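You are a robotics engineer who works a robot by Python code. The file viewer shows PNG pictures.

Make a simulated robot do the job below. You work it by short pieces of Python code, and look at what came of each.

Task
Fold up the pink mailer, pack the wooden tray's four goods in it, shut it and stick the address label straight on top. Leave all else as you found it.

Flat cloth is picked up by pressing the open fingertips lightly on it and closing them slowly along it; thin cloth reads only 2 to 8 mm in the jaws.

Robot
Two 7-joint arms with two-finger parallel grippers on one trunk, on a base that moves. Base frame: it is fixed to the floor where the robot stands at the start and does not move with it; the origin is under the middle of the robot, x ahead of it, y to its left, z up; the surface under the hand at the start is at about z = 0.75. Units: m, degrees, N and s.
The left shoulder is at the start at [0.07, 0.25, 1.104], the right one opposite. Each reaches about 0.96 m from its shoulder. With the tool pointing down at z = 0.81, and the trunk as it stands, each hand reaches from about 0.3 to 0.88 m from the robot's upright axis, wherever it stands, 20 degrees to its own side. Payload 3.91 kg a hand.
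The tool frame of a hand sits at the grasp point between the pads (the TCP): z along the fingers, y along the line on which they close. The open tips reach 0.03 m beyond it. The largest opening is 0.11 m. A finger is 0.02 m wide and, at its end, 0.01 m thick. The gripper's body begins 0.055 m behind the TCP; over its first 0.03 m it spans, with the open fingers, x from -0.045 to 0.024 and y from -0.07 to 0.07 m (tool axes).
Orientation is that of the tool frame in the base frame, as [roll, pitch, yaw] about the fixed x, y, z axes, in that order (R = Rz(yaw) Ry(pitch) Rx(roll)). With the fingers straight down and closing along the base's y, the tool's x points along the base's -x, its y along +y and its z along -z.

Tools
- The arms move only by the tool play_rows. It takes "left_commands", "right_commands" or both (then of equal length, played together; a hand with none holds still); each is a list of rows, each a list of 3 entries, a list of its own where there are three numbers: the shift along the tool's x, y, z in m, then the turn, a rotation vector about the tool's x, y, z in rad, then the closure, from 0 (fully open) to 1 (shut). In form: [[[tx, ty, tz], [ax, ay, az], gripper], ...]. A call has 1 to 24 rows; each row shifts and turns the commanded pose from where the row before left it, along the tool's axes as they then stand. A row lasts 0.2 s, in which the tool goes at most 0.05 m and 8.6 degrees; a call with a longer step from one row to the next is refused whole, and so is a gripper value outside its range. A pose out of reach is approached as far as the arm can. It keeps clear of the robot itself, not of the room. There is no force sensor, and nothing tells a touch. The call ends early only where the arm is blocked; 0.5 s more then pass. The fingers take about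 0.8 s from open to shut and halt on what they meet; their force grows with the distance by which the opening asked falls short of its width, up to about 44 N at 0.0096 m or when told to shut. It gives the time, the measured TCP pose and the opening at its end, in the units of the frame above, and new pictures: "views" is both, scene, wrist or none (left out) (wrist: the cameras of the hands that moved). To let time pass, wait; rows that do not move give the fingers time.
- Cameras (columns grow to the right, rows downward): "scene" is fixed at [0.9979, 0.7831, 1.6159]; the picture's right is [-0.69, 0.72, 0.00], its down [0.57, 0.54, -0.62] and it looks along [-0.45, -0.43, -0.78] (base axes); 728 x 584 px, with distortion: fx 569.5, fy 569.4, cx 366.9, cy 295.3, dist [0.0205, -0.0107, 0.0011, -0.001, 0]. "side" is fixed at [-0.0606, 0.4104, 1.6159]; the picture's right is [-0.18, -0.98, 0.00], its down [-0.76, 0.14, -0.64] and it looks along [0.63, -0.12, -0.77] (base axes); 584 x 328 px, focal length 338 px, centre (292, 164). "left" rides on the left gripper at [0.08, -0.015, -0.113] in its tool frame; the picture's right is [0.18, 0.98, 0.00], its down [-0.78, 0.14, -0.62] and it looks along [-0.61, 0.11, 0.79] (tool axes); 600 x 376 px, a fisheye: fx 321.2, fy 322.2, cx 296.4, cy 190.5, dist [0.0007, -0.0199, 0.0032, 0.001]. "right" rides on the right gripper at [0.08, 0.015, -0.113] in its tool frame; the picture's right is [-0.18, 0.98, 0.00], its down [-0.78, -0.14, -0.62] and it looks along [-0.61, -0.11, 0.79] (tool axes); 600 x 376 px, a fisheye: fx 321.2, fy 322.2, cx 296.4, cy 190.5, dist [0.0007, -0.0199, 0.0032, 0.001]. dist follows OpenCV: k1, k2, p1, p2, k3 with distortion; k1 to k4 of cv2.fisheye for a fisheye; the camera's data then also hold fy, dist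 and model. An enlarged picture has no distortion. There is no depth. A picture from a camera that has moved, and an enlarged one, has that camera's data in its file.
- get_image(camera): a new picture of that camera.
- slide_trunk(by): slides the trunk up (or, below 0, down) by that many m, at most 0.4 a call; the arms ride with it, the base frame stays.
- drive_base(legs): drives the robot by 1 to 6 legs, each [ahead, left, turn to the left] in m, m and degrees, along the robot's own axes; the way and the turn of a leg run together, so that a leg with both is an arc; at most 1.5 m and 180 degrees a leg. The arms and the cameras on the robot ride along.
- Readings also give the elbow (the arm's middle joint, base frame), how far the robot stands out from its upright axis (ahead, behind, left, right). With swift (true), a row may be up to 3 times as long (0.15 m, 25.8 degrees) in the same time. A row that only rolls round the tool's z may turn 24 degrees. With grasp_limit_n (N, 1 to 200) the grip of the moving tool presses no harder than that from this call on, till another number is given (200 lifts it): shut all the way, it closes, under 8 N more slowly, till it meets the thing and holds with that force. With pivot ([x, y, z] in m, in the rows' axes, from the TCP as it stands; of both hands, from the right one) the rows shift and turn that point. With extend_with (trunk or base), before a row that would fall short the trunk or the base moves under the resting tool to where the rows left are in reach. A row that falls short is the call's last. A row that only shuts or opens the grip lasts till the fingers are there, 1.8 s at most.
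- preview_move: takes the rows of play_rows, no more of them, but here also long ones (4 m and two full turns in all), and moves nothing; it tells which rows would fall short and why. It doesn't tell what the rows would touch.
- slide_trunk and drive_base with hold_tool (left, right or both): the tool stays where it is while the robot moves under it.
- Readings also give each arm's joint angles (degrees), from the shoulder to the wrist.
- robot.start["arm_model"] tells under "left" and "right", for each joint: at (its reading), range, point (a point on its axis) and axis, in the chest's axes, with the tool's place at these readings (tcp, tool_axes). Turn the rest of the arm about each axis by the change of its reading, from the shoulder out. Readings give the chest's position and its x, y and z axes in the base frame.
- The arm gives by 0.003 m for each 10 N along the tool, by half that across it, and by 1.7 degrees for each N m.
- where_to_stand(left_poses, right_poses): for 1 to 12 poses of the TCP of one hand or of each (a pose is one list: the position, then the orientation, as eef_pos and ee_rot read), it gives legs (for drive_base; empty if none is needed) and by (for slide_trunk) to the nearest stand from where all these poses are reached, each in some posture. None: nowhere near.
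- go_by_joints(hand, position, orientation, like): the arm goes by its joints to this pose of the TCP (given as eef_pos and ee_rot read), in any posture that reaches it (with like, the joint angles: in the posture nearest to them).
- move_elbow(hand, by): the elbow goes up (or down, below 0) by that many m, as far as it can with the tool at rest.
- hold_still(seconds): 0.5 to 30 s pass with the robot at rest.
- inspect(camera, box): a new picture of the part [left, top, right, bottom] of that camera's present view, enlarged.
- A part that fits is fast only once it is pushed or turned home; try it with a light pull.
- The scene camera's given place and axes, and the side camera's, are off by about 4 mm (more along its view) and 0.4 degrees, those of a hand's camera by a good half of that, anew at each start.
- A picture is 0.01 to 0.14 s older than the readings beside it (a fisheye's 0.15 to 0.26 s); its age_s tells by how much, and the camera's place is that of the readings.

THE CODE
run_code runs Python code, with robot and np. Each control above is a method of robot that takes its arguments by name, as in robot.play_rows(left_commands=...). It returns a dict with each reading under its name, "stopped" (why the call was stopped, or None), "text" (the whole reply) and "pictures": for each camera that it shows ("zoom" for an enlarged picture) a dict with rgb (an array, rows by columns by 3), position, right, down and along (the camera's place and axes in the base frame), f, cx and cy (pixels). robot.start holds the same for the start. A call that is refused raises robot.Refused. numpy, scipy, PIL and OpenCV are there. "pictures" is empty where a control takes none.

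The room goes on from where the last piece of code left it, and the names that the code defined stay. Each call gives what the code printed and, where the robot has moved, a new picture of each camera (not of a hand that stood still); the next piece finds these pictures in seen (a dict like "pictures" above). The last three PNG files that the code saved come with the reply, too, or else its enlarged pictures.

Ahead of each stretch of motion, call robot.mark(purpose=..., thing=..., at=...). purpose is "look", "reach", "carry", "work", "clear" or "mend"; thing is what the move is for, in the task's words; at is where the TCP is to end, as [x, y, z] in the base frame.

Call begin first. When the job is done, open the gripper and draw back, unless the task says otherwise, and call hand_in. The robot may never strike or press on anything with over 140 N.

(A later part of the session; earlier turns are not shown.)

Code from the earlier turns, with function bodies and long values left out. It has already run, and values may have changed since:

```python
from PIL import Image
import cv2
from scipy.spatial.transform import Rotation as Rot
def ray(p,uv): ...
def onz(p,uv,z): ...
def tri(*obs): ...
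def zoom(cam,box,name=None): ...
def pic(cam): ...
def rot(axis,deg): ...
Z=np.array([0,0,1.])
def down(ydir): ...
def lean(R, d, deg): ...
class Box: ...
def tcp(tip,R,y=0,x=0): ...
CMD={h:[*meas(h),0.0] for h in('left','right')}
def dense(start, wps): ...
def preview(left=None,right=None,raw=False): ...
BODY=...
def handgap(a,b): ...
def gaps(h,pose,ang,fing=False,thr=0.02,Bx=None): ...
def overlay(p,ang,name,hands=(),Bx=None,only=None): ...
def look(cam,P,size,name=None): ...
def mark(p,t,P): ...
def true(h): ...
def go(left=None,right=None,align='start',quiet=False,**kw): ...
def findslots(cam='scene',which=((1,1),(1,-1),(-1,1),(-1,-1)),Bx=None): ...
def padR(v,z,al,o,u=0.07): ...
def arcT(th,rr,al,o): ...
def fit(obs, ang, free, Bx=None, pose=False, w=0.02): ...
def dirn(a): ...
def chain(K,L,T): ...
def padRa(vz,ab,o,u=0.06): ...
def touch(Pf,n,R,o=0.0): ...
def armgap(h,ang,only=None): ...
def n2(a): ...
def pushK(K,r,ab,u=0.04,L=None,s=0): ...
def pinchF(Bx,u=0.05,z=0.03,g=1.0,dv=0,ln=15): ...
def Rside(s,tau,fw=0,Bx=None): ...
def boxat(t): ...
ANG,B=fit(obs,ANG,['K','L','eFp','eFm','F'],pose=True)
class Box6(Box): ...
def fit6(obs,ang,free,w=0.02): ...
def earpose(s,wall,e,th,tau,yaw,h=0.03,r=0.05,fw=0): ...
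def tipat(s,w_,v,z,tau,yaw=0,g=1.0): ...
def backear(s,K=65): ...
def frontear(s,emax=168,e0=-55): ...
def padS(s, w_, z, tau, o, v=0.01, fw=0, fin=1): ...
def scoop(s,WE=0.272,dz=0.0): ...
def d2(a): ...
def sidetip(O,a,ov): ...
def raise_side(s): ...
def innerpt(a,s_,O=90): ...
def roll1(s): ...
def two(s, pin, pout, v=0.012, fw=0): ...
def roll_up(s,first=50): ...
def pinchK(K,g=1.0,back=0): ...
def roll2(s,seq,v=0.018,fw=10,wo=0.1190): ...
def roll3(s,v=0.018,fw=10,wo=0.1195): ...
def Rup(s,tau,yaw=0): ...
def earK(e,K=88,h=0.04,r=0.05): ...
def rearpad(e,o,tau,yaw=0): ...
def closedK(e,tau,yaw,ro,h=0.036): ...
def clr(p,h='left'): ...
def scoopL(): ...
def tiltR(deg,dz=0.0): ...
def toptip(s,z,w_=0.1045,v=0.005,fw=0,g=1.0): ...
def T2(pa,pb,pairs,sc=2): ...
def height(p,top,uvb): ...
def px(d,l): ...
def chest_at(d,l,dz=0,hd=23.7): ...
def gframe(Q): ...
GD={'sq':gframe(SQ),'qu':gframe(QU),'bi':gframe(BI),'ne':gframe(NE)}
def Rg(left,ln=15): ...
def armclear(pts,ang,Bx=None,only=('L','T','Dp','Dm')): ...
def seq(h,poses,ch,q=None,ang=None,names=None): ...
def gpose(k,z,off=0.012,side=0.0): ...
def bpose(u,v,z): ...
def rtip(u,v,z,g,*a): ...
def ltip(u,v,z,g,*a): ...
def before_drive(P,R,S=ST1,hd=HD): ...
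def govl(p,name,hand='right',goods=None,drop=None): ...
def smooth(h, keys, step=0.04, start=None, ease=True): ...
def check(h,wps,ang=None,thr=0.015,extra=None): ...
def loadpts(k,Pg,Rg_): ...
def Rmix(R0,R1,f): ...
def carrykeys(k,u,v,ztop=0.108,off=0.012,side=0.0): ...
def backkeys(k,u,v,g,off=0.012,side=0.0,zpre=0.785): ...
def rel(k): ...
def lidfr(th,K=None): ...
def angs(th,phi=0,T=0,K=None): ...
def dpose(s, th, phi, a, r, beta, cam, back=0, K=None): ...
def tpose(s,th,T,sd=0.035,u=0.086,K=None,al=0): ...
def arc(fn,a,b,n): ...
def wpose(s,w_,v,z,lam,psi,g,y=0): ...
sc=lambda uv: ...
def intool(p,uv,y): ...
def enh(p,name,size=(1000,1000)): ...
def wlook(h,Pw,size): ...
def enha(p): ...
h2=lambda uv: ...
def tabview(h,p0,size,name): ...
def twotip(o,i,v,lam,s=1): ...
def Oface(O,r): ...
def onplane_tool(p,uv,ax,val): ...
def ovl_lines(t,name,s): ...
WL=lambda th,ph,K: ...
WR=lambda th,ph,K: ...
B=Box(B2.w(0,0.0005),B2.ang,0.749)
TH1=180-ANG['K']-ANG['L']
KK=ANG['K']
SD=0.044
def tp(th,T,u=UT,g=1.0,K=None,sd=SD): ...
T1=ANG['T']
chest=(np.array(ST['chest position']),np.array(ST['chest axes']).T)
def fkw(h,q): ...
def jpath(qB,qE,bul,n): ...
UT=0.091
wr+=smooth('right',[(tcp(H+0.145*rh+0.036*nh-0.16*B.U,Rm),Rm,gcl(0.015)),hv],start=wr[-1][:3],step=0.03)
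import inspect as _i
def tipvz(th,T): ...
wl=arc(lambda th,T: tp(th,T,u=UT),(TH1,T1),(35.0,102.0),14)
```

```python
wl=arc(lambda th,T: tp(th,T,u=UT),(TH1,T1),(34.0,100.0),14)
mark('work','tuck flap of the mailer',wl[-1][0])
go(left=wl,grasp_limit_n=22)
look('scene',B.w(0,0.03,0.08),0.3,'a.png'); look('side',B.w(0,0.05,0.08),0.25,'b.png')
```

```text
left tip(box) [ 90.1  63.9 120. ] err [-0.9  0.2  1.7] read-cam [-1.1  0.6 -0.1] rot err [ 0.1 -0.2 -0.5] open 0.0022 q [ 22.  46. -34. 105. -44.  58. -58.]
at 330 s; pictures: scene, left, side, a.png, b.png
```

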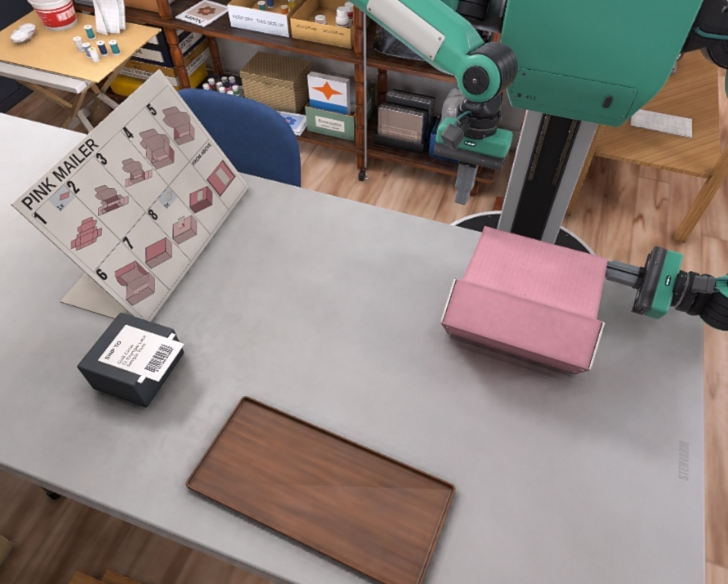

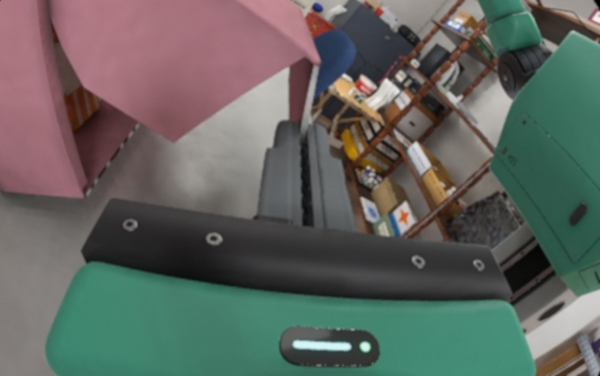

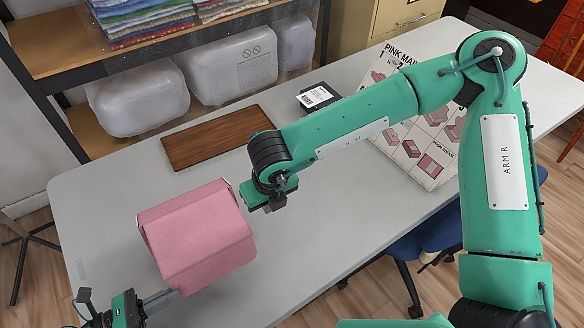

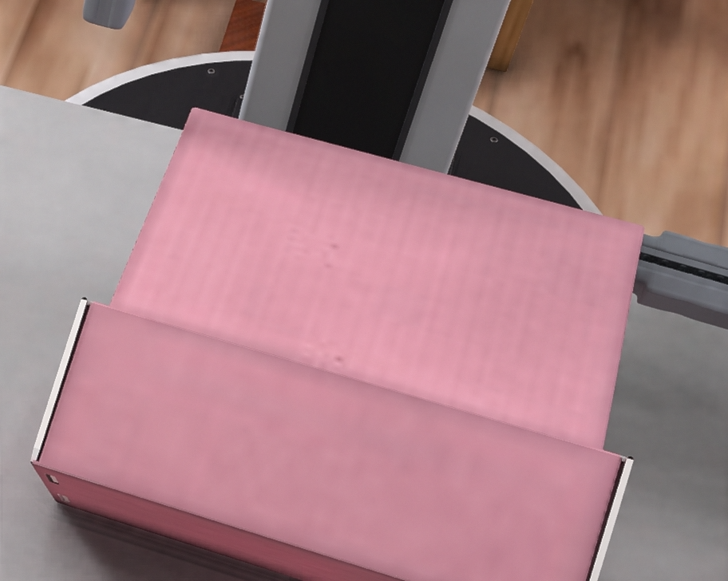

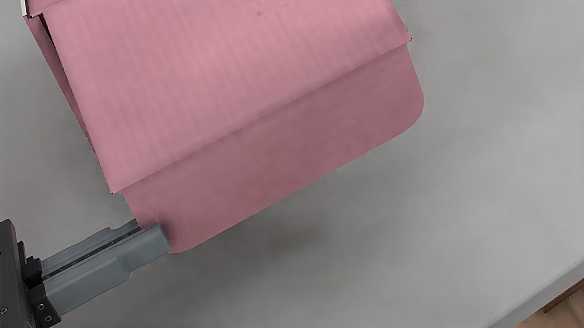

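```python
pa=look('scene',B.w(0,-0.02,0.08),0.36,'a.png'); pb=look('side',B.w(0,0.0,0.08),0.36,'b.png'); pl=pic('left'); Image.fromarray(cv2.resize(pl['rgb'],None,fx=2,fy=2,interpolation=cv2.INTER_CUBIC)).save('c.png')
```

```text
at 330 s; pictures: a.png, b.png, c.png
```

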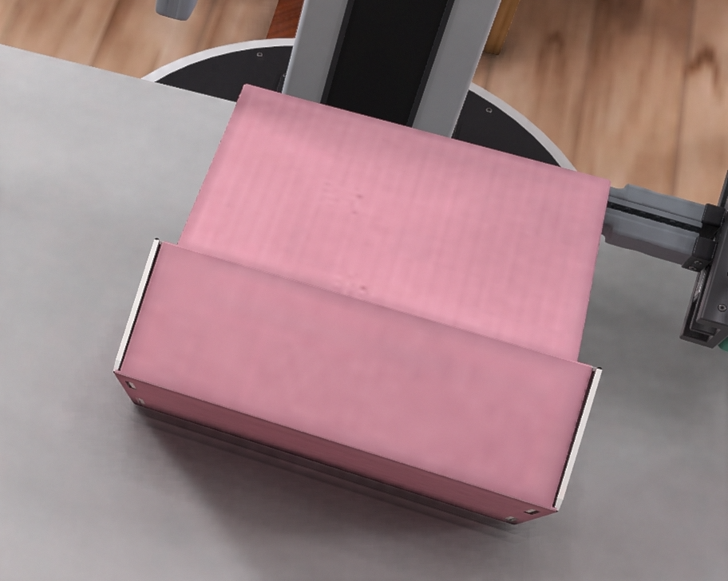

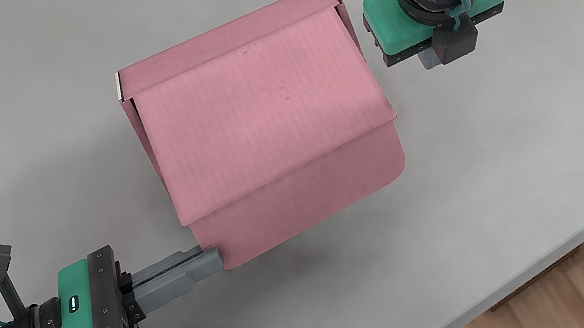

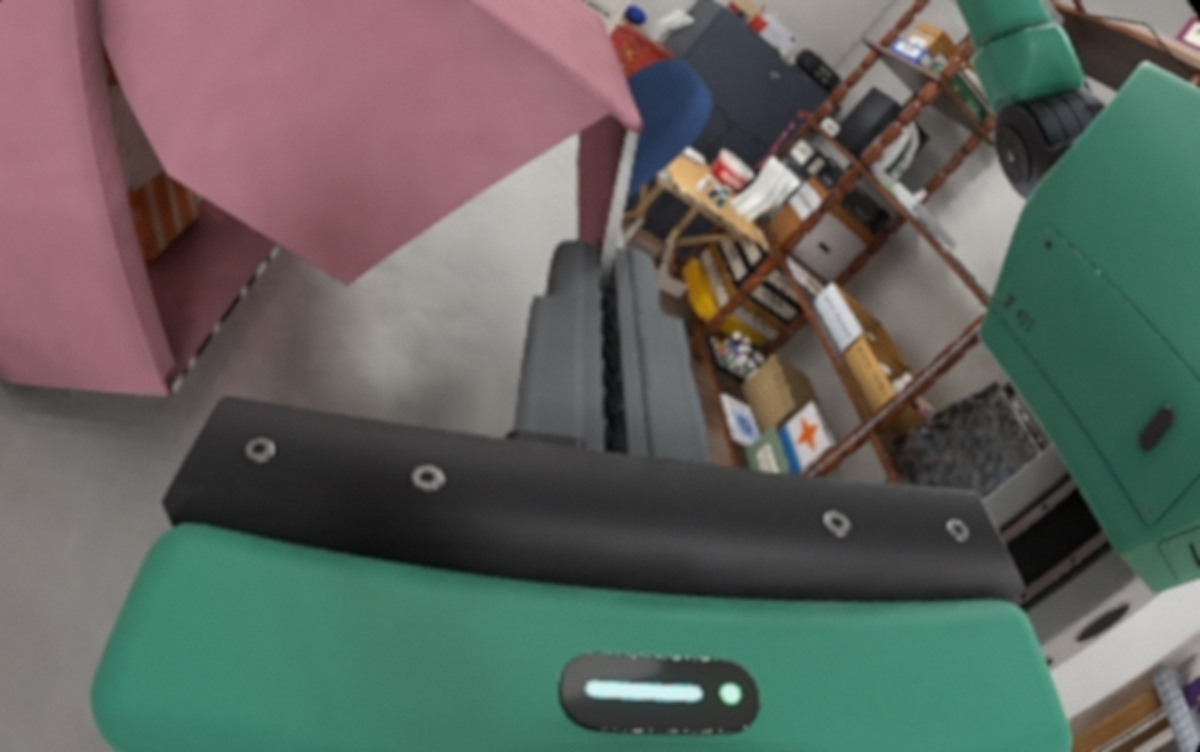

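```python
pr=pic('right'); Image.fromarray(cv2.resize(pr['rgb'],None,fx=2,fy=2,interpolation=cv2.INTER_CUBIC)).save('d.png')
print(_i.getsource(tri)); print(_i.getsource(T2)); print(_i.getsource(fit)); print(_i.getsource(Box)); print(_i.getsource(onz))
```

```text
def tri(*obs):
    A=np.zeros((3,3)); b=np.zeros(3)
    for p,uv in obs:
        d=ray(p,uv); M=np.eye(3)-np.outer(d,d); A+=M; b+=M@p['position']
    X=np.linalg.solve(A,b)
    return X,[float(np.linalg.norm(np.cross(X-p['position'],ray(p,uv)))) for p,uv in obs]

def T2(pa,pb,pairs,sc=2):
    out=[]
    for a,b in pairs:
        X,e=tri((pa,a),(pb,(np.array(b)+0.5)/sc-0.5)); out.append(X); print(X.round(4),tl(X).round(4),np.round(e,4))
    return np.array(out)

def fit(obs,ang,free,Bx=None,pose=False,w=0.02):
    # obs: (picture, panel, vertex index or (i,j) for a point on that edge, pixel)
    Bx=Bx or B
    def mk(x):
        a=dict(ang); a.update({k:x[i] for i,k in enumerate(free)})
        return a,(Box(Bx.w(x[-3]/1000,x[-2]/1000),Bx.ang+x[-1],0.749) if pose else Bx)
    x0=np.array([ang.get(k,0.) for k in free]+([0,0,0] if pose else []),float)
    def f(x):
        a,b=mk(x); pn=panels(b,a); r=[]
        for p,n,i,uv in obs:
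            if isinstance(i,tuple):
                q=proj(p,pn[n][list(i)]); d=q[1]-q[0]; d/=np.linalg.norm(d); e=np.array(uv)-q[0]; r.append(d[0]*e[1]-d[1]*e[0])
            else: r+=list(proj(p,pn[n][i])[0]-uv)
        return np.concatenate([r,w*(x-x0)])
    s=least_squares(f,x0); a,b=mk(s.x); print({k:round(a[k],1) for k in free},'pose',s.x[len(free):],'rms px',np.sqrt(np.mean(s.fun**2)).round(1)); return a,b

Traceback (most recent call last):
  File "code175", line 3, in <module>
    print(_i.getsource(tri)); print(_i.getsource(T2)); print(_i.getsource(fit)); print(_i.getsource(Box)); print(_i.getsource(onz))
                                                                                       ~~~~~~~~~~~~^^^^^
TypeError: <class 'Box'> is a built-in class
at 330 s; pictures: d.png
```

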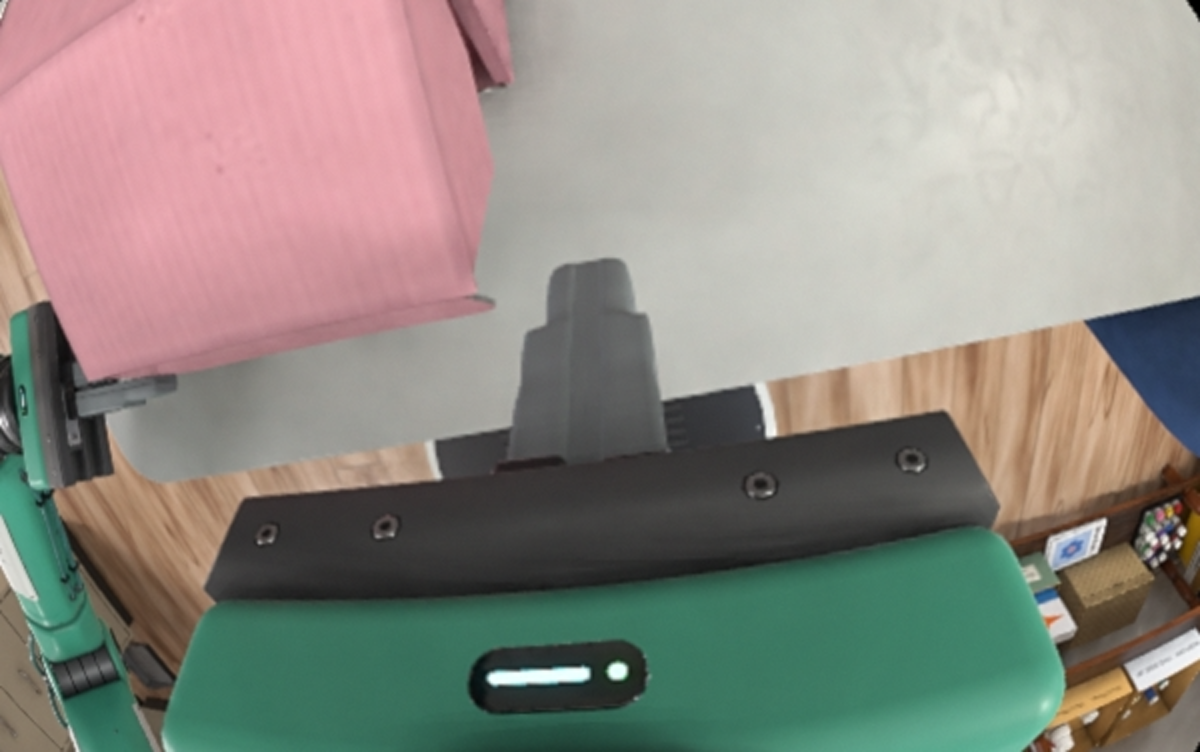

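```python
pts={'lidfront+':((611,183),(183,226)),'lidfront-':((243,85),(397,116)),'hinge+':((580,361),(134,97)),'hinge-':((178,246),(336,5)),'backbot+':((556,511),(117,72))}
X={}
for k,(a,b) in pts.items():
    x,e=tri((pa,a),(pb,b)); X[k]=x; print(k,(B.l(x)*1000).round(1),np.round(e,4))
def hit_u(p,uv,u):
    d=ray(p,uv); t=(u-(p['position']-B.c)@B.U)/(d@B.U); return p['position']+t*d
for k,uv,u in (('frontbot+',(517,523),0.1148),('frontbot-',(135,403),-0.1148),('backbot-',(116,371),-0.1148)):
    print(k,(B.l(hit_u(pa,uv,u))*1000).round(1), (B.l(onz(pa,uv,0.749))*1000).round(1))
```

```text
lidfront+ [107.3  44.4 157.9] [0.0007 0.0007]
lidfront- [-105.4   42.3  154.6] [0. 0.]
hinge+ [109.3 -99.2 168.8] [0.0014 0.0014]
hinge- [-104.  -102.7  165.3] [0.0023 0.0023]
backbot+ [ 121.  -166.   130.6] [0.0003 0.0003]
frontbot+ [ 114.8 -131.3   61.6] [123.9 -87.1   0. ]
frontbot- [-114.8  -68.9  -35.3] [-110.5  -93.9    0. ]
backbot- [-114.8 -149.2  101.1] [-129.3  -75.2   -0. ]
at 330 s; pictures: none, as the robot has not moved
```

```python
z1=zoom('left',[0,0,200,200],'a.png'); z2=zoom('right',[170,0,300,120],'b.png'); z3=look('side',B.w(0.11,-0.08,0.12),0.16,'c.png')
```

```text
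at 330 s; pictures: a.png, b.png, c.png
```

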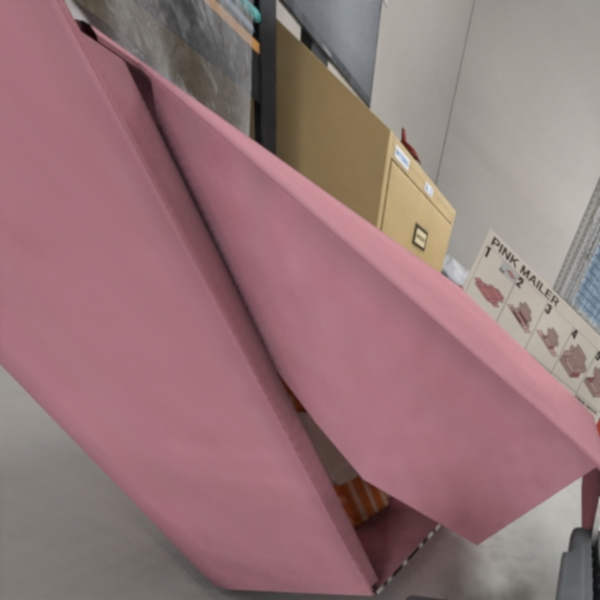

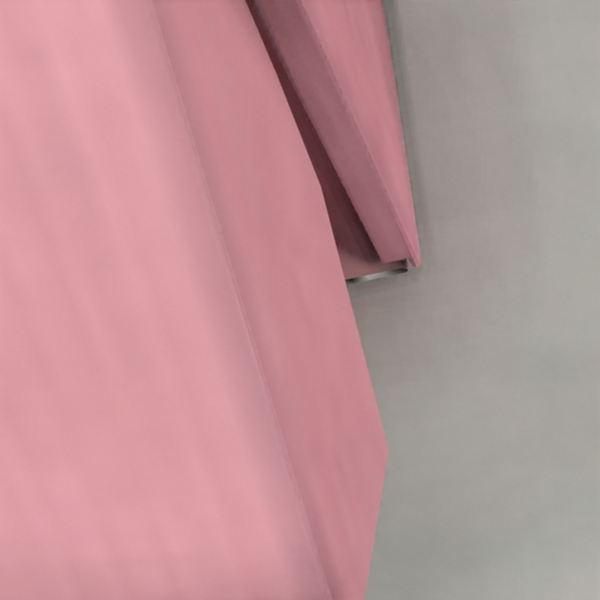

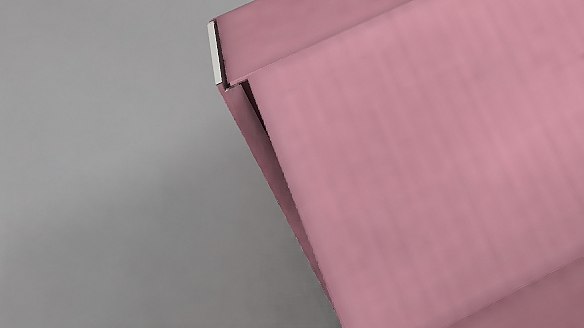

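```python
Bold=B
B=Box(Bold.w(0,-0.168),Bold.ang,0.749); piv=B.w(0,0.0742,0.0)
def tilt(al):
    # turn that lifts the back of the box about its front bottom edge
    R=rot(np.cross(Z,B.V),al); return R
print('check',(B.l(piv+tilt(61)@(B.w(0,-0.0742,0.077)-piv))*1000).round(1),(B.l(X['hinge+'])*1000).round(1))
def tpa(al,th,T):
    P,R,g=tp(th,T,u=UT); M=tilt(al); return (piv+M@(P-piv),M@R,g)
from scipy.optimize import least_squares
s=least_squares(lambda x:(tpa(x[0],x[1],x[1]-x[0]+66.0)[0]-CMD['left'][0])*1000,[61,56.6]); print(s.x,s.fun)
a0,th0=61.0,56.6; T0=th0-a0+66
P0=tpa(a0,th0,T0)[0]; off=CMD['left'][0]-P0; print('off',(off@np.array([B.U,B.V,Z]).T*1000).round(1), np.degrees(Rot.from_matrix(tpa(a0,th0,T0)[1].T@CMD['left'][1]).magnitude()))
ss=np.r_[0.04,np.linspace(0.11,0.88,11),0.94,0.98,1.0]
wl=[]
for s_ in ss:
    P,R,g=tpa(a0*(1-s_),np.interp(s_,[0,0.4,1],[th0,52,48]),np.interp(s_,[0,0.7,1],[T0,34,33]))
    wl.append((P+off*max(0,1-3*s_),R,g))
print(len(dense(CMD['left'],wl)))
for w in wl: print((B.l(w[0]+w[1]@[0,0,0.03])*1000).round(0),end=' ')
preview(left=wl)
```

```text
check [  0.   69.6 167.1] [109.3  68.8 168.8]
[60.6666 57.0665] [-0. -0.  0.]
off [ 0.  -0.8  2. ] 2.0754095889547546e-15
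15
[ 91. 227. 124.] [ 91. 219. 134.] [ 91. 210. 143.] [ 91. 199. 153.] [ 91. 188. 161.] [ 91. 176. 169.] [ 91. 163. 178.] [ 91. 149. 185.] [ 91. 135. 191.] [ 91. 120. 196.] [ 91. 104. 198.] [ 91.  89. 198.] [ 91.  77. 198.] [ 91.  69. 197.] [ 91.  65. 197.] left 15 rows: every row is in reach
at 330 s; pictures: scene, side
```

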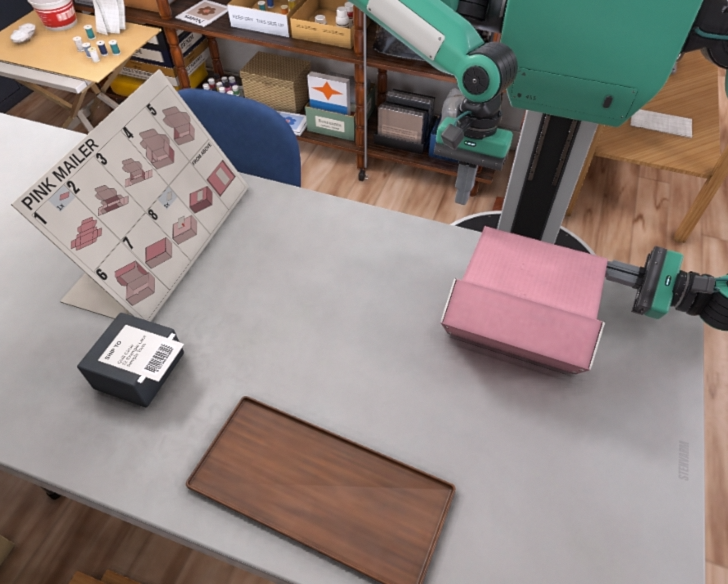

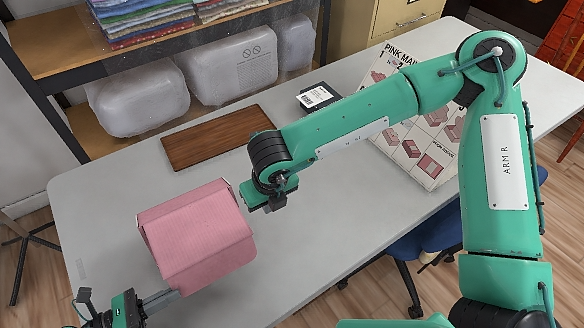

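```python
mark('mend','mailer, set flat on the table again',wl[-1][0])
go(left=wl)
pa=look('scene',B.w(0,0.0,0.08),0.34,'a.png'); pb=look('side',B.w(0,0.02,0.08),0.30,'b.png')
```

```text
left tip(box) [ 89.2  63.7 198.5] err [-1.8 -1.3  1.6] read-cam [-0.6 -0.2  0.5] rot err [-0.2 -0.1 -0. ] open 0.0021 q [ 55.  39. -54.  78. -31.  64.  20.]
at 333 s; pictures: scene, left, side, a.png, b.png
```

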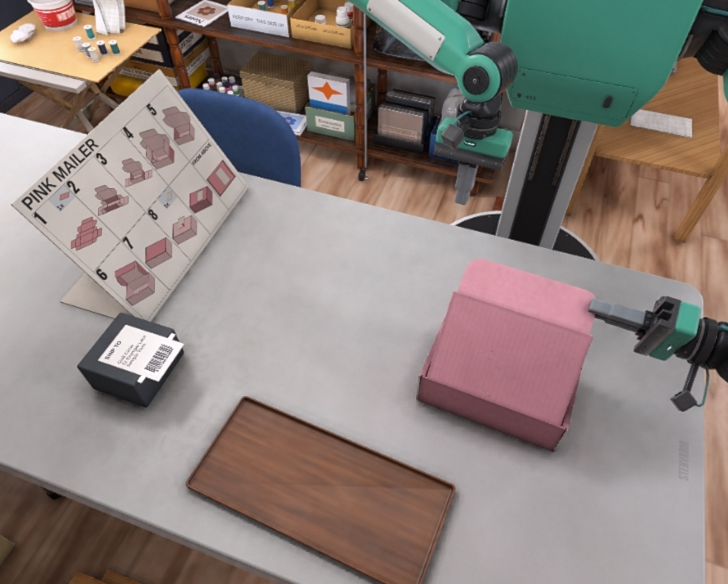

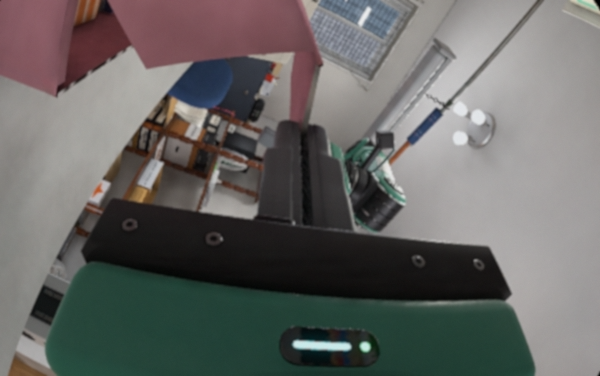

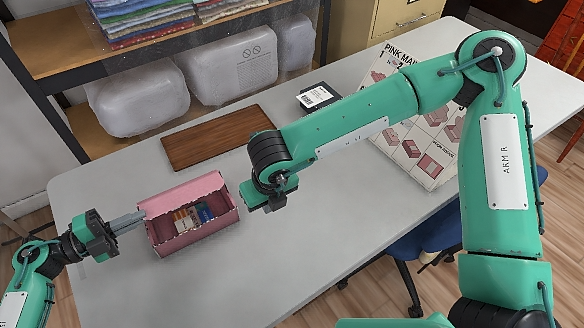

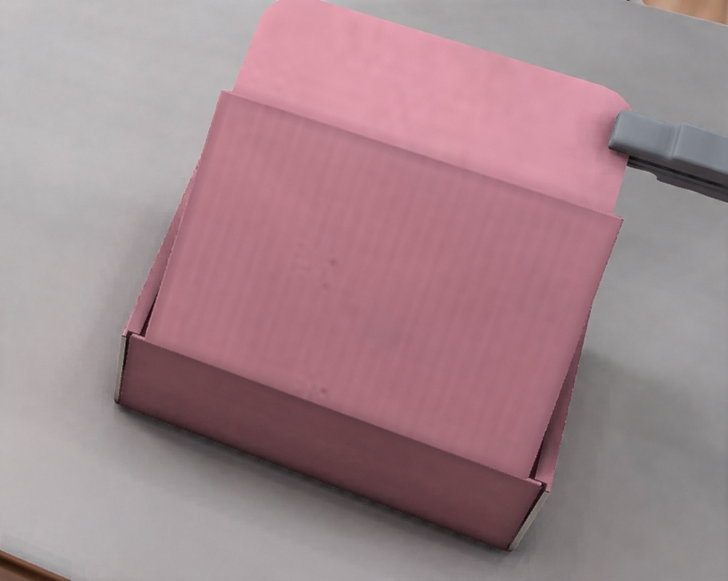

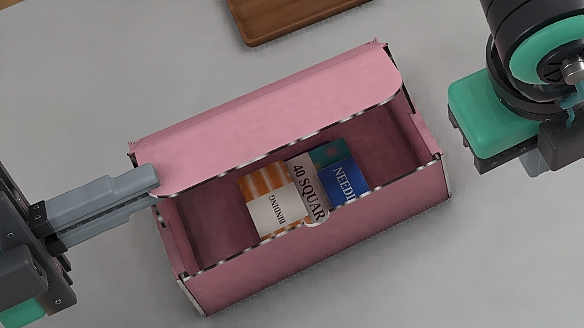

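```python
A=dict(angs(48,0,33,KK),Dp=90,Dm=90)
overlay(pa,A,'a.png'); overlay(pb,A,'b.png')
pz=look('side',B.w(0,0.04,0.04),0.14,'c.png')
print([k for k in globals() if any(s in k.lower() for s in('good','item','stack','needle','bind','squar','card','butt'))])
```

```text
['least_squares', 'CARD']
at 333 s; pictures: a.png, b.png, c.png
```

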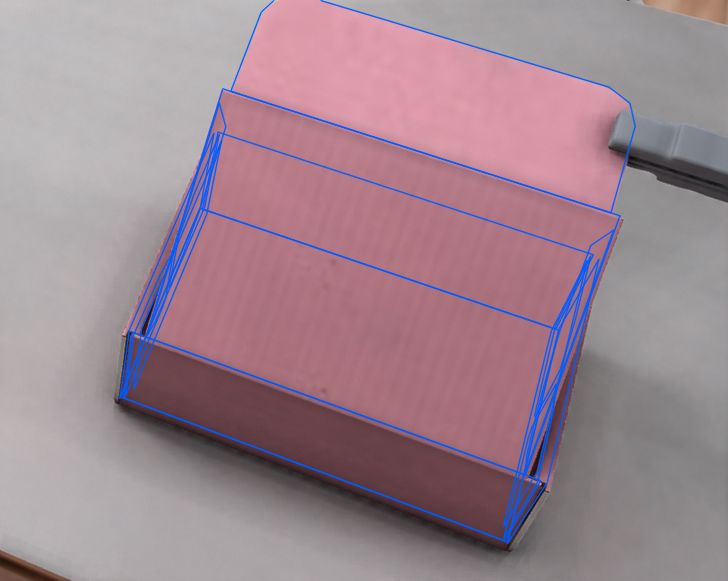

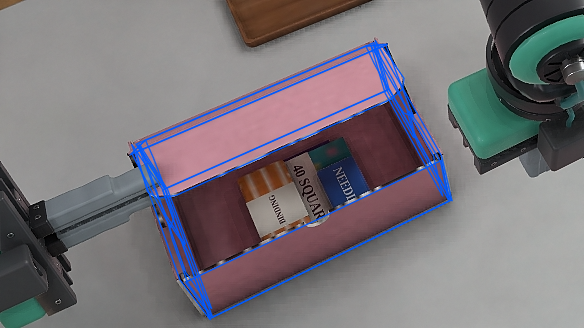

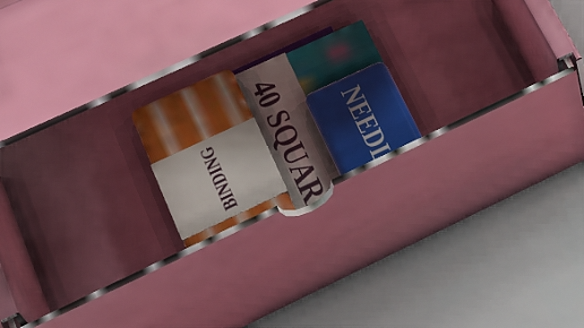

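```python
for nm,uv,z in [('bind BL',(133,108),0.03),('bind BR',(233,69),0.03),('bind left front',(184,248),0.03),('sq BR',(363,19),0.02),('sq band',(237,72),0.02),('purple',(328,26),0.008),('needle BL',(304,94),0.03),('needle BR',(383,61),0.03),('needle R front',(421,136),0.03),('notch low',(305,211),0.02)]:
    print(nm,[(B.l(onz(pz,uv,0.749+zz))*1000).round(0).tolist() for zz in (z-0.006,z,z+0.006)])
pics=[k for k,v in globals().items() if isinstance(v,dict) and 'rgb' in v]; print(pics)
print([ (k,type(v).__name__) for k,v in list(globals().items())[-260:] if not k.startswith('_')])
```

```text
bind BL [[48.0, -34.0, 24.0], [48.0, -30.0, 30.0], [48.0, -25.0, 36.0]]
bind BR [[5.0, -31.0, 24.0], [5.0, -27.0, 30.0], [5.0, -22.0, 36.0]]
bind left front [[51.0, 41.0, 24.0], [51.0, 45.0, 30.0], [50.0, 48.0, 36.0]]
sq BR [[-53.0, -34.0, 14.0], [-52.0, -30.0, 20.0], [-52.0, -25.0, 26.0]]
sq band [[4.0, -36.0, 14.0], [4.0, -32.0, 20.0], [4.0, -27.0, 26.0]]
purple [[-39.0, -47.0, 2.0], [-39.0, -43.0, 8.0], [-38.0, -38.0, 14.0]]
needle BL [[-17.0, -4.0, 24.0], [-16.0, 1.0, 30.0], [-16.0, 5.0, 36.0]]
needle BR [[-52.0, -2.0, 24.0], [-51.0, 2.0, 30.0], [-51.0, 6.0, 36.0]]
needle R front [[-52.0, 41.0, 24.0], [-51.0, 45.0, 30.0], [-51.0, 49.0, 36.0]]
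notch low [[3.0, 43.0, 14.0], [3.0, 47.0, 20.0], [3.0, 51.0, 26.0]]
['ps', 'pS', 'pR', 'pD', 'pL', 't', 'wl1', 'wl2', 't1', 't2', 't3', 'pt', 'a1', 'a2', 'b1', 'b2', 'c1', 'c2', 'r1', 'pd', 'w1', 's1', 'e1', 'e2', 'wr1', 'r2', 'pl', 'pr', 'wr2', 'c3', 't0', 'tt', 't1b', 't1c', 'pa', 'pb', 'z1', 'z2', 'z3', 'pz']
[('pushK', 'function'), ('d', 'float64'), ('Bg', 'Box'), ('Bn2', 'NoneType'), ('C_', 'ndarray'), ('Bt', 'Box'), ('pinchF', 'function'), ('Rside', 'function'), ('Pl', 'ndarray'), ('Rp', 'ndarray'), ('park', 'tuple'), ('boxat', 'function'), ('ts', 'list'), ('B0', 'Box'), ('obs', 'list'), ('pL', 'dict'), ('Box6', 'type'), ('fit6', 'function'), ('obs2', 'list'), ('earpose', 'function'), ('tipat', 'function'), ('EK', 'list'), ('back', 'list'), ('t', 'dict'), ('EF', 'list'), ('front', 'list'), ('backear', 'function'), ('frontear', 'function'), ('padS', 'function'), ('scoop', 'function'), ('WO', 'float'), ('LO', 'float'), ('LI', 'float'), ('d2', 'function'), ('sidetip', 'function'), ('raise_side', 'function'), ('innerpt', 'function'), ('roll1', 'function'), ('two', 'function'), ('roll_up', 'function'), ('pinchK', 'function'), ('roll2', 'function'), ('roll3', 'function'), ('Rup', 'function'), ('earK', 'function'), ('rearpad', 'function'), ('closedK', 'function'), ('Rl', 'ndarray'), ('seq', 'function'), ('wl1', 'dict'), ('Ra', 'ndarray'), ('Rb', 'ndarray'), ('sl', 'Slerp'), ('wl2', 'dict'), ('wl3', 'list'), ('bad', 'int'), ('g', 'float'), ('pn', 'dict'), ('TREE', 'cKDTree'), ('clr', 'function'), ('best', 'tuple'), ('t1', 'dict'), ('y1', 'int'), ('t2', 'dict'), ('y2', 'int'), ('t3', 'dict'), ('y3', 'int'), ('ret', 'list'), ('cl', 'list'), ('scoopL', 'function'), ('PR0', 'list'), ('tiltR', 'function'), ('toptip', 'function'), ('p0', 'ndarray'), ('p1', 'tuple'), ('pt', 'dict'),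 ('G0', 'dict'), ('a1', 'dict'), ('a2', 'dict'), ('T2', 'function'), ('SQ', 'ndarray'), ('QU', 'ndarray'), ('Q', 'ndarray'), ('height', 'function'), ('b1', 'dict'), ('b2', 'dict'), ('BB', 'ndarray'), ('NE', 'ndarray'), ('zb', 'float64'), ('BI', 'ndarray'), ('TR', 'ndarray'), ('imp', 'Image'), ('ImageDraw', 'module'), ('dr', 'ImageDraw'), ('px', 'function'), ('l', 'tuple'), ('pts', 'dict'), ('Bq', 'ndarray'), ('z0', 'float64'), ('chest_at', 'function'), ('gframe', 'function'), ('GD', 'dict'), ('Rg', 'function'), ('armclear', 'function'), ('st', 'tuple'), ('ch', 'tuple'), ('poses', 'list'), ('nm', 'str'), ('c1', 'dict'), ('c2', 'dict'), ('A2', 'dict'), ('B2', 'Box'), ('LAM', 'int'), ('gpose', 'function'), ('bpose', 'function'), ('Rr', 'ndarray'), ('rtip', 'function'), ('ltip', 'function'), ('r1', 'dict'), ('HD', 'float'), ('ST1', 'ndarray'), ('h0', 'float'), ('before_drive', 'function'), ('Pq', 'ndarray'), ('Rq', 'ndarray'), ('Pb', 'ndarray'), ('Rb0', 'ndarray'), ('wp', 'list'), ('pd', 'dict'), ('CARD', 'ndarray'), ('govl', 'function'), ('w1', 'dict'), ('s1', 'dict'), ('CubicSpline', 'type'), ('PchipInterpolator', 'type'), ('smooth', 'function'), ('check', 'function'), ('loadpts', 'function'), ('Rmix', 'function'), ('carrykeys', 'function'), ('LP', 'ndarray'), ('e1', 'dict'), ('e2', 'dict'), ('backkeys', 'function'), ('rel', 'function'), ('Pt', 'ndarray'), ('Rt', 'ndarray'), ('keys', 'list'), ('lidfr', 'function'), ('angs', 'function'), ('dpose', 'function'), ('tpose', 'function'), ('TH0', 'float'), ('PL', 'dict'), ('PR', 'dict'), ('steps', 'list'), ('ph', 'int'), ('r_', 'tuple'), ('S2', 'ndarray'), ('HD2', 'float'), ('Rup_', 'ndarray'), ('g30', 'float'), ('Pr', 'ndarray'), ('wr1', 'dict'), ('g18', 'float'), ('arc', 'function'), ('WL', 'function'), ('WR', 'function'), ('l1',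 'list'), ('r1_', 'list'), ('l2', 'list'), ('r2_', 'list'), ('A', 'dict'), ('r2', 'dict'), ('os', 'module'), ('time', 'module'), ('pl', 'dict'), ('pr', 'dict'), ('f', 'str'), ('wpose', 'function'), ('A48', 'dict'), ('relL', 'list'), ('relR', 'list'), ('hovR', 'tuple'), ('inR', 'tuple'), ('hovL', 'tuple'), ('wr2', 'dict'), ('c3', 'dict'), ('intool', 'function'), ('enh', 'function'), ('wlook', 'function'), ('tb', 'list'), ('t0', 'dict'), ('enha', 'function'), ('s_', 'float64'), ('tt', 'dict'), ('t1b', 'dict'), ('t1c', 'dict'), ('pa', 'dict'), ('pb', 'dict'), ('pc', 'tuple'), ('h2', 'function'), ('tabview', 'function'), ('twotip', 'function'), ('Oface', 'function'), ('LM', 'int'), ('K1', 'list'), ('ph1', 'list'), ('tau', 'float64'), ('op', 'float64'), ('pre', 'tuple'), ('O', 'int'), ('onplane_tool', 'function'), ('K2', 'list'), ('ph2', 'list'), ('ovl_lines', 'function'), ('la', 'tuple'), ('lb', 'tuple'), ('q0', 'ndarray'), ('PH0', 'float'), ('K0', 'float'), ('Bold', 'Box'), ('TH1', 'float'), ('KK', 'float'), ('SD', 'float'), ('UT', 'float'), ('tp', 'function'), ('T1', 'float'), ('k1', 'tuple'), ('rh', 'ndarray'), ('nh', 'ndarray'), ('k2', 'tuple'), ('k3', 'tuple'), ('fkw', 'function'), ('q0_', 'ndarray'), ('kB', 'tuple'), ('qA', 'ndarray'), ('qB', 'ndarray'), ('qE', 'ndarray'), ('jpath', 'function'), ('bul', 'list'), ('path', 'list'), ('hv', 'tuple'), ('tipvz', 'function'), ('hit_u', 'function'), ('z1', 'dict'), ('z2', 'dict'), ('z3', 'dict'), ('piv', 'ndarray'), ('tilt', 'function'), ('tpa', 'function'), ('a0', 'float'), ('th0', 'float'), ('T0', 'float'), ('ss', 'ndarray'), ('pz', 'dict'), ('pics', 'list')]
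at 333 s; pictures: none, as the robot has not moved
```

```python
print(GD)
for k in ('e1','e2','s1'):
    Image.fromarray(globals()[k]['rgb']).save(k+'.png')
```

```text
{'sq': {'C': array([0.8725, 0.4001, 0.7613]), 'left': array([-0.5511,  0.8344,  0.    ]), 'fwd': array([ 0.8344,  0.5511, -0.    ]), 'w': np.float64(0.10016981526559898), 'ln': np.float64(0.09980437064856164)}, 'qu': {'C': array([0.8204, 0.5   , 0.7583]), 'left': array([-0.3297,  0.9441,  0.    ]), 'fwd': array([ 0.9441,  0.3297, -0.    ]), 'w': np.float64(0.07478581114003412), 'ln': np.float64(0.10452731692829421)}, 'bi': {'C': array([0.7785, 0.5731, 0.7599]), 'left': array([-0.3472,  0.9378,  0.    ]), 'fwd': array([ 0.9378,  0.3472, -0.    ]), 'w': np.float64(0.04436296843511616), 'ln': np.float64(0.10102031460855063)}, 'ne': {'C': array([0.7725, 0.6403, 0.7619]), 'left': array([-0.2673,  0.9636,  0.    ]), 'fwd': array([ 0.9636,  0.2673, -0.    ]), 'w': np.float64(0.034903902971988456), 'ln': np.float64(0.06851435413871165)}}
at 333 s; pictures: e1.png, e2.png, s1.png
```

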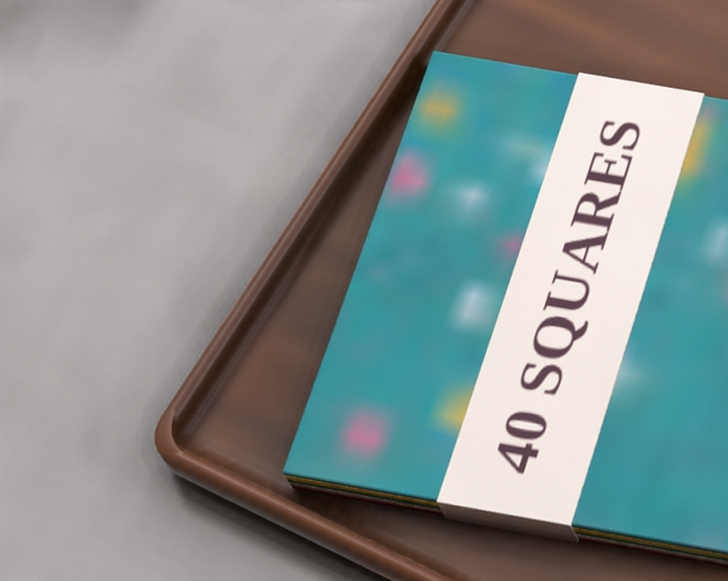

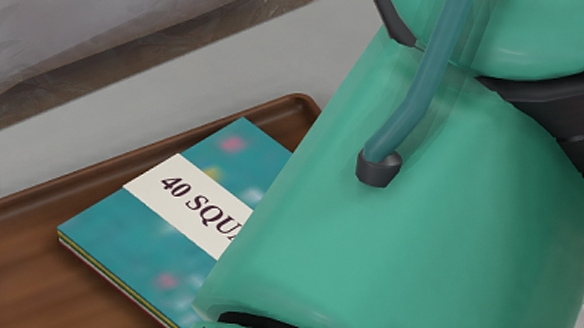

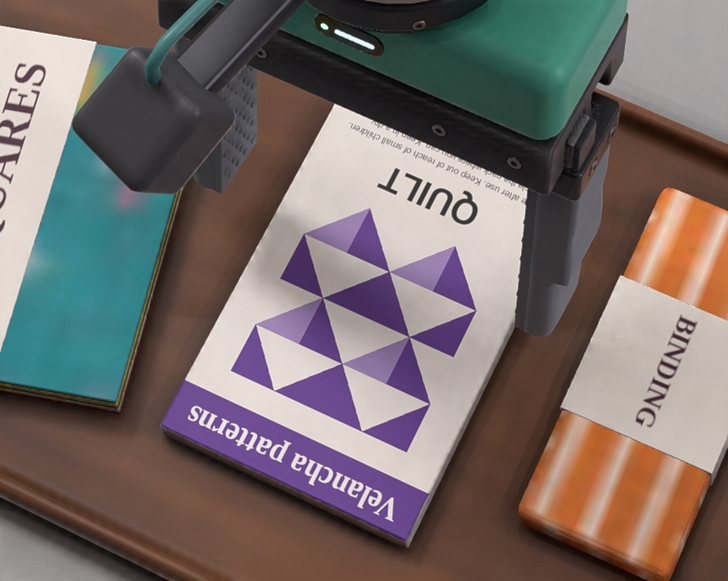

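```python
am=robot.start['arm_model']['right']; print({k:(v if k not in('joints',) else [j['range'] for j in v]) for k,v in am.items()} if isinstance(am,dict) else am)
Bd=BODY['right']; print(Bd.shape,Bd.min(0),Bd.max(0))
for z0 in np.arange(-0.055,-0.26,-0.015):
    m=(Bd[:,2]<=z0+0.0001)&(Bd[:,2]>z0-0.015)
    if m.any(): print(round(z0,3),Bd[m].min(0)[:2].round(3),Bd[m].max(0)[:2].round(3))
```

```text
{'at': [94.99, 5.95, -72.85, 93.78, -83.73, 107.14, -90.49], 'range': [[-66.0, 170.0], [-23.0, 147.0], [-147.0, 147.0], [2.0, 144.0], [-164.0, 164.0], [-115.0, 115.0], [-172.0, 172.0]], 'point': [[0.0666, -0.1768, 0.0002], [0.0666, -0.2524, 0.0], [0.1855, -0.2648, 0.0107], [0.4643, -0.2749, 0.0418], [0.4849, -0.1627, 0.0793], [0.4866, 0.0775, 0.1543], [0.4869, 0.0777, 0.0993]], 'axis': [[0.0, -1.0, -0.0021], [0.09, 0.0021, -0.9959], [0.9906, -0.1038, 0.0893], [-0.1164, -0.2954, 0.9483], [0.0066, 0.9545, 0.2981], [-1.0, 0.0085, -0.005], [0.0051, 0.0036, -1.0]], 'slides': [False, False, False, False, False, False, False], 'tcp': [0.4875, 0.0781, -0.0357], 'tool_axes': [[-1.0, 0.0, -0.0051], [0.0, 1.0, 0.0036], [0.0051, 0.0036, -1.0]]}
(2562, 3) [-0.0599 -0.07   -0.2499] [ 0.1119  0.07   -0.055 ]
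-0.055 [-0.047 -0.07 ] [0.024 0.07 ]
-0.07 [-0.047 -0.07 ] [0.03 0.07]
-0.085 [-0.047 -0.068] [0.095 0.068]
-0.1 [-0.047 -0.068] [0.11  0.068]
-0.115 [-0.044 -0.068] [0.112 0.068]
-0.13 [-0.044 -0.044] [0.108 0.044]
-0.145 [-0.051 -0.051] [0.09  0.049]
-0.16 [-0.057 -0.056] [0.057 0.057]
-0.175 [-0.059 -0.06 ] [0.06 0.06]
-0.19 [-0.06 -0.06] [0.059 0.06 ]
-0.205 [-0.057 -0.057] [0.057 0.057]
-0.22 [-0.05  -0.049] [0.05  0.051]
-0.235 [-0.035 -0.039] [0.038 0.037]
at 333 s; pictures: none, as the robot has not moved
```

```python
obs=[(pa,'K',3,(133,334)),(pa,'K',2,(542,484)),(pa,'L',3,(221,91)),(pa,'L',2,(622,219)),(pa,'K',0,(121,404)),(pa,'K',1,(508,549))]
pb2=look('side',B.w(0,0.02,0.08),0.26); Image.fromarray(cv2.resize(pb2['rgb'],None,fx=2,fy=2,interpolation=cv2.INTER_CUBIC)).save('b.png')
def Rn(lam): return lean(down(B.U),B.V,lam)     # camera toward the robot
def gp(v0,lam,g=0.0,u=-0.002,zl=0.0115):
    R=Rn(lam); return (tcp(B.w(u,v0,zl+0.01*np.sin(np.radians(lam))),R),R,g)
for th,T in ((48,33),(52,28),(54,25),(55,20),(55,12)):
    a=dict(angs(th,0,T,KK),Dp=90,Dm=90); print('th',th,'T',T)
    for v0 in (0.015,0.0,-0.015):
        row=[]
        for lam in (26,30,34,38,42):
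            g=gaps('right',gp(v0,lam),a,fing=True,thr=0.06); row.append('%d:F%2d T%2d'%(lam,g.get('F',60),min(g.get('T',60),g.get('L',60))))
        print('  v0',v0,' | '.join(row))
```

```text
th 48 T 33
  v0 0.015 26:F 7 T 1 | 30:F 1 T 1 | 34:F 1 T 1 | 38:F 2 T 4 | 42:F 2 T17
  v0 0.0 26:F20 T 1 | 30:F14 T 0 | 34:F 8 T 2 | 38:F 3 T 1 | 42:F 1 T 4
  v0 -0.015 26:F31 T 0 | 30:F23 T 0 | 34:F16 T 1 | 38:F 9 T 1 | 42:F 4 T 0
th 52 T 28
  v0 0.015 26:F 7 T 1 | 30:F 1 T 1 | 34:F 1 T 4 | 38:F 2 T19 | 42:F 2 T34
  v0 0.0 26:F20 T 1 | 30:F14 T 1 | 34:F 8 T 1 | 38:F 3 T 6 | 42:F 1 T20
  v0 -0.015 26:F31 T 1 | 30:F23 T 1 | 34:F16 T 1 | 38:F 9 T 1 | 42:F 4 T 7
th 54 T 25
  v0 0.015 26:F 7 T 1 | 30:F 1 T 2 | 34:F 1 T14 | 38:F 2 T28 | 42:F 2 T43
  v0 0.0 26:F20 T 1 | 30:F14 T 2 | 34:F 8 T 1 | 38:F 3 T15 | 42:F 1 T30
  v0 -0.015 26:F31 T 1 | 30:F23 T 1 | 34:F16 T 2 | 38:F 9 T 3 | 42:F 4 T18
th 55 T 20
  v0 0.015 26:F 7 T 0 | 30:F 1 T 8 | 34:F 1 T22 | 38:F 2 T37 | 42:F 2 T52
  v0 0.0 26:F20 T 1 | 30:F14 T 1 | 34:F 8 T10 | 38:F 3 T24 | 42:F 1 T39
  v0 -0.015 26:F31 T 1 | 30:F23 T 2 | 34:F16 T 1 | 38:F 9 T12 | 42:F 4 T27
th 55 T 12
  v0 0.015 26:F 7 T 2 | 30:F 1 T16 | 34:F 1 T31 | 38:F 2 T46 | 42:F 2 T60
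  v0 0.0 26:F20 T 1 | 30:F14 T 4 | 34:F 8 T18 | 38:F 3 T33 | 42:F 1 T48
  v0 -0.015 26:F31 T 0 | 30:F23 T 1 | 34:F16 T 6 | 38:F 9 T21 | 42:F 4 T36
at 333 s; pictures: b.png
```

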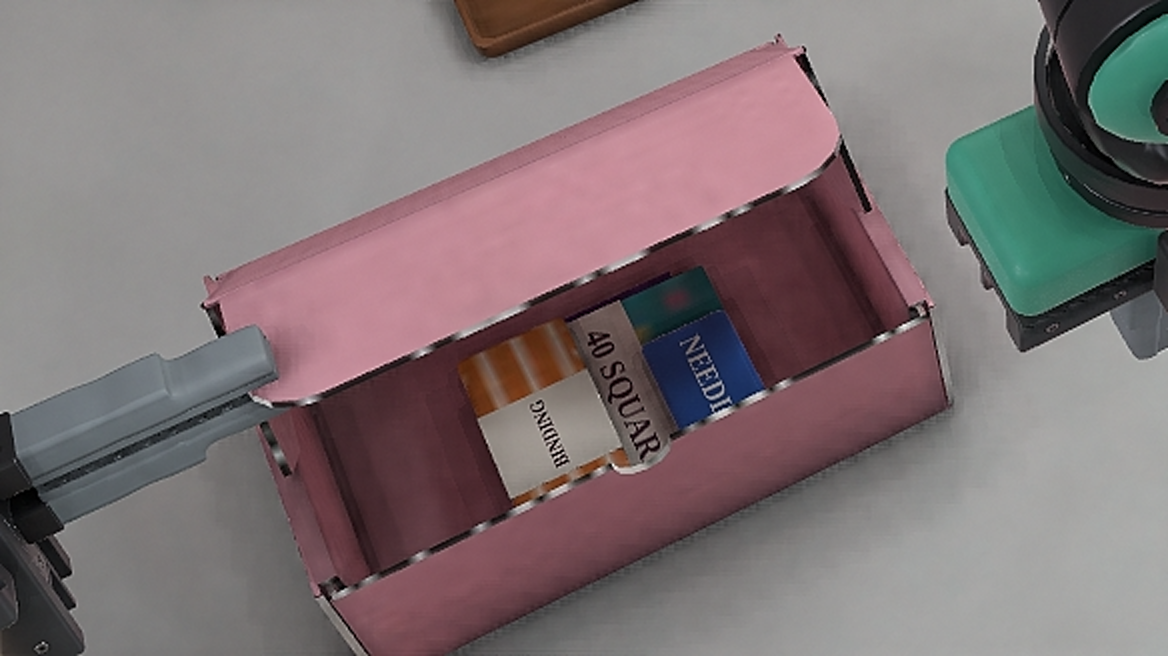

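```python
h2_=lambda uv:(np.array(uv)+0.5)/2-0.5
obs=[(pa,'K',3,(133,334)),(pa,'K',2,(542,484)),(pa,'L',3,(221,91)),(pa,'L',2,(622,219)),(pa,'K',0,(121,404)),(pa,'K',1,(508,549)),
     (pb2,'F',2,h2_((329,595))),(pb2,'F',3,h2_((927,310))),(pb2,'F',0,h2_((949,404))),(pb2,'L',2,h2_((210,307))),(pb2,'L',3,h2_((806,49)))]
A,Bf=fit(obs,dict(angs(48,0,33,KK),Dp=90,Dm=90),['K','L','F'],pose=True)
for nm,uv,z in [('bind L back',(460,366),0.027),('bind L front',(512,500),0.027),('sq BR',(706,266),0.018),('needle R',(764,389),0.028),('needle BR',(724,312),0.028),('bind BR',(566,321),0.027)]:
    print(nm,(Bf.l(onz(pb2,h2_(uv),0.749+z))*1000).round(1))
B=Bf
def Rroll(psi,lam): return lean(rot(Z,psi)@down(-B.U),B.V,lam)
def rk(u,v,z,psi,lam,g): R=Rroll(psi,lam); return (tcp(B.w(u,v,z),R),R,g)
for sg in (1,-1):
    print(sg); seq('right',[rk(-0.15+0.15*t,0.198-0.05*t,0.21,sg*180*t,10+21*t,0) for t in (0.25,0.5,0.75,1)]+[gp(0,31)],chest,ang=A)
```

```text
{'K': np.float64(91.4), 'L': np.float64(41.2), 'F': np.float64(86.6)} pose [ 0.8079 -4.3122  0.1798] rms px 1.3
bind L back [ 47.8 -24.3  27. ]
bind L front [49.5 43.3 27. ]
sq BR [-54.2 -25.3  18. ]
needle R [-51.6  47.8  28. ]
needle BR [-51.5   6.4  28. ]
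bind BR [  4.6 -22.8  27. ]
1
  0 right [ 117.   30. -110.  116.  -87.   73.   41.] err 0.000 0.0 elbow [ 0.02 -0.09  1.26] clear 214
  1 right [ 114.   25. -108.  114.  -93.   75.    2.] err 0.000 0.0 elbow [ 0.04 -0.06  1.25] clear 211
  2 right [ 113.   20. -107.  111.  -99.   75.  -39.] err 0.000 0.0 elbow [ 0.06 -0.03  1.25] clear 209
  3 right [ 113.   14. -108.  108. -103.   75.  -80.] err 0.000 0.0 elbow [0.07 0.02 1.26] clear 205
  4 right [  89.    9. -112.   78. -120.   62.  -94.] err 0.000 0.0 elbow [0.1  0.05 1.09] clear -34
-1
  0 right [ 118.   30. -112.  116.  -86.   73.  131.] err 0.000 0.0 elbow [ 0.02 -0.09  1.27] clear 214
  1 right [ 145.    3. -144.  114.  -63.   36.  172.] err 0.000 0.0 elbow [-0.05  0.08  1.42] clear 211
  2 right [ 145.   -1. -147.  105.  -27.   33.  172.] err 0.021 20.9 elbow [-0.05  0.11  1.42] clear 207
  3 right [ 128.    7. -123.  108.   86.  -59.  103.] err 0.000 0.0 elbow [0.03 0.06 1.34] clear 205
  4 right [  93.    7. -118.   78.   64.  -58.   89.] err 0.000 0.0 elbow [0.1  0.06 1.12] clear -34
at 333 s; pictures: none, as the robot has not moved
```

```python
KK=A['K']; th_f=180-A['K']-A['L']; T_f=th_f-15.0; ANG['F']=A['F']
OFF=CMD['left'][0]-tp(th_f,T_f,u=UT)[0]; print(th_f,T_f,'off',(OFF@np.array([B.U,B.V,Z]).T*1000).round(1))
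def tq(th,T,g=1.0,du=0.0):
    P,R,_=tp(th,T,u=UT,K=KK); return (P+OFF+du*B.U,R,g)
A54=dict(angs(54,0,0,KK),Dp=90,Dm=90,F=A['F'])
LAMG=31; ax=np.sin(np.radians(LAMG))*B.V+np.cos(np.radians(LAMG))*Z
G0_=gp(0.002,LAMG); 
def back_(s,g=0.0): return (G0_[0]+s*ax,G0_[1],g)
keys=[rk(-0.11,0.185,0.21,50,16,0.8),rk(-0.06,0.16,0.205,105,23,0.45),rk(-0.015,0.115,0.18,158,29,0.1),back_(0.12)]
wr=smooth('right',keys,step=0.04)
wl=arc(tq,(th_f,T_f),(54,0),8)
check('right',wr[:8],ang=A,thr=0.03); check('right',wr,ang=A54,thr=0.03)
print('hand gap',min(handgap(wl[min(i,7)],w) for i,w in enumerate(wr)))
for v0,lam in ((0.002,31),(-0.008,32),(-0.016,33)): print(v0,gaps('right',gp(v0,lam),A54,fing=True,thr=0.03))
print(len(wr)); preview(left=wl,right=wr+[G0_])
```

```text
47.40470350996433 32.40470350996433 off [-0.6  0.3  1. ]
right gaps {}
right gaps {'T': 29}
hand gap 0.0482882797561646
0.002 {'base': 11, 'F': 11, 'T': 17}
-0.008 {'base': 11, 'F': 17, 'T': 12}
-0.016 {'base': 11, 'F': 19, 'L': 27, 'T': 10}
26
left 8 rows: every row is in reach
right 29 rows: every row is in reach
at 333 s; pictures: scene, side
```

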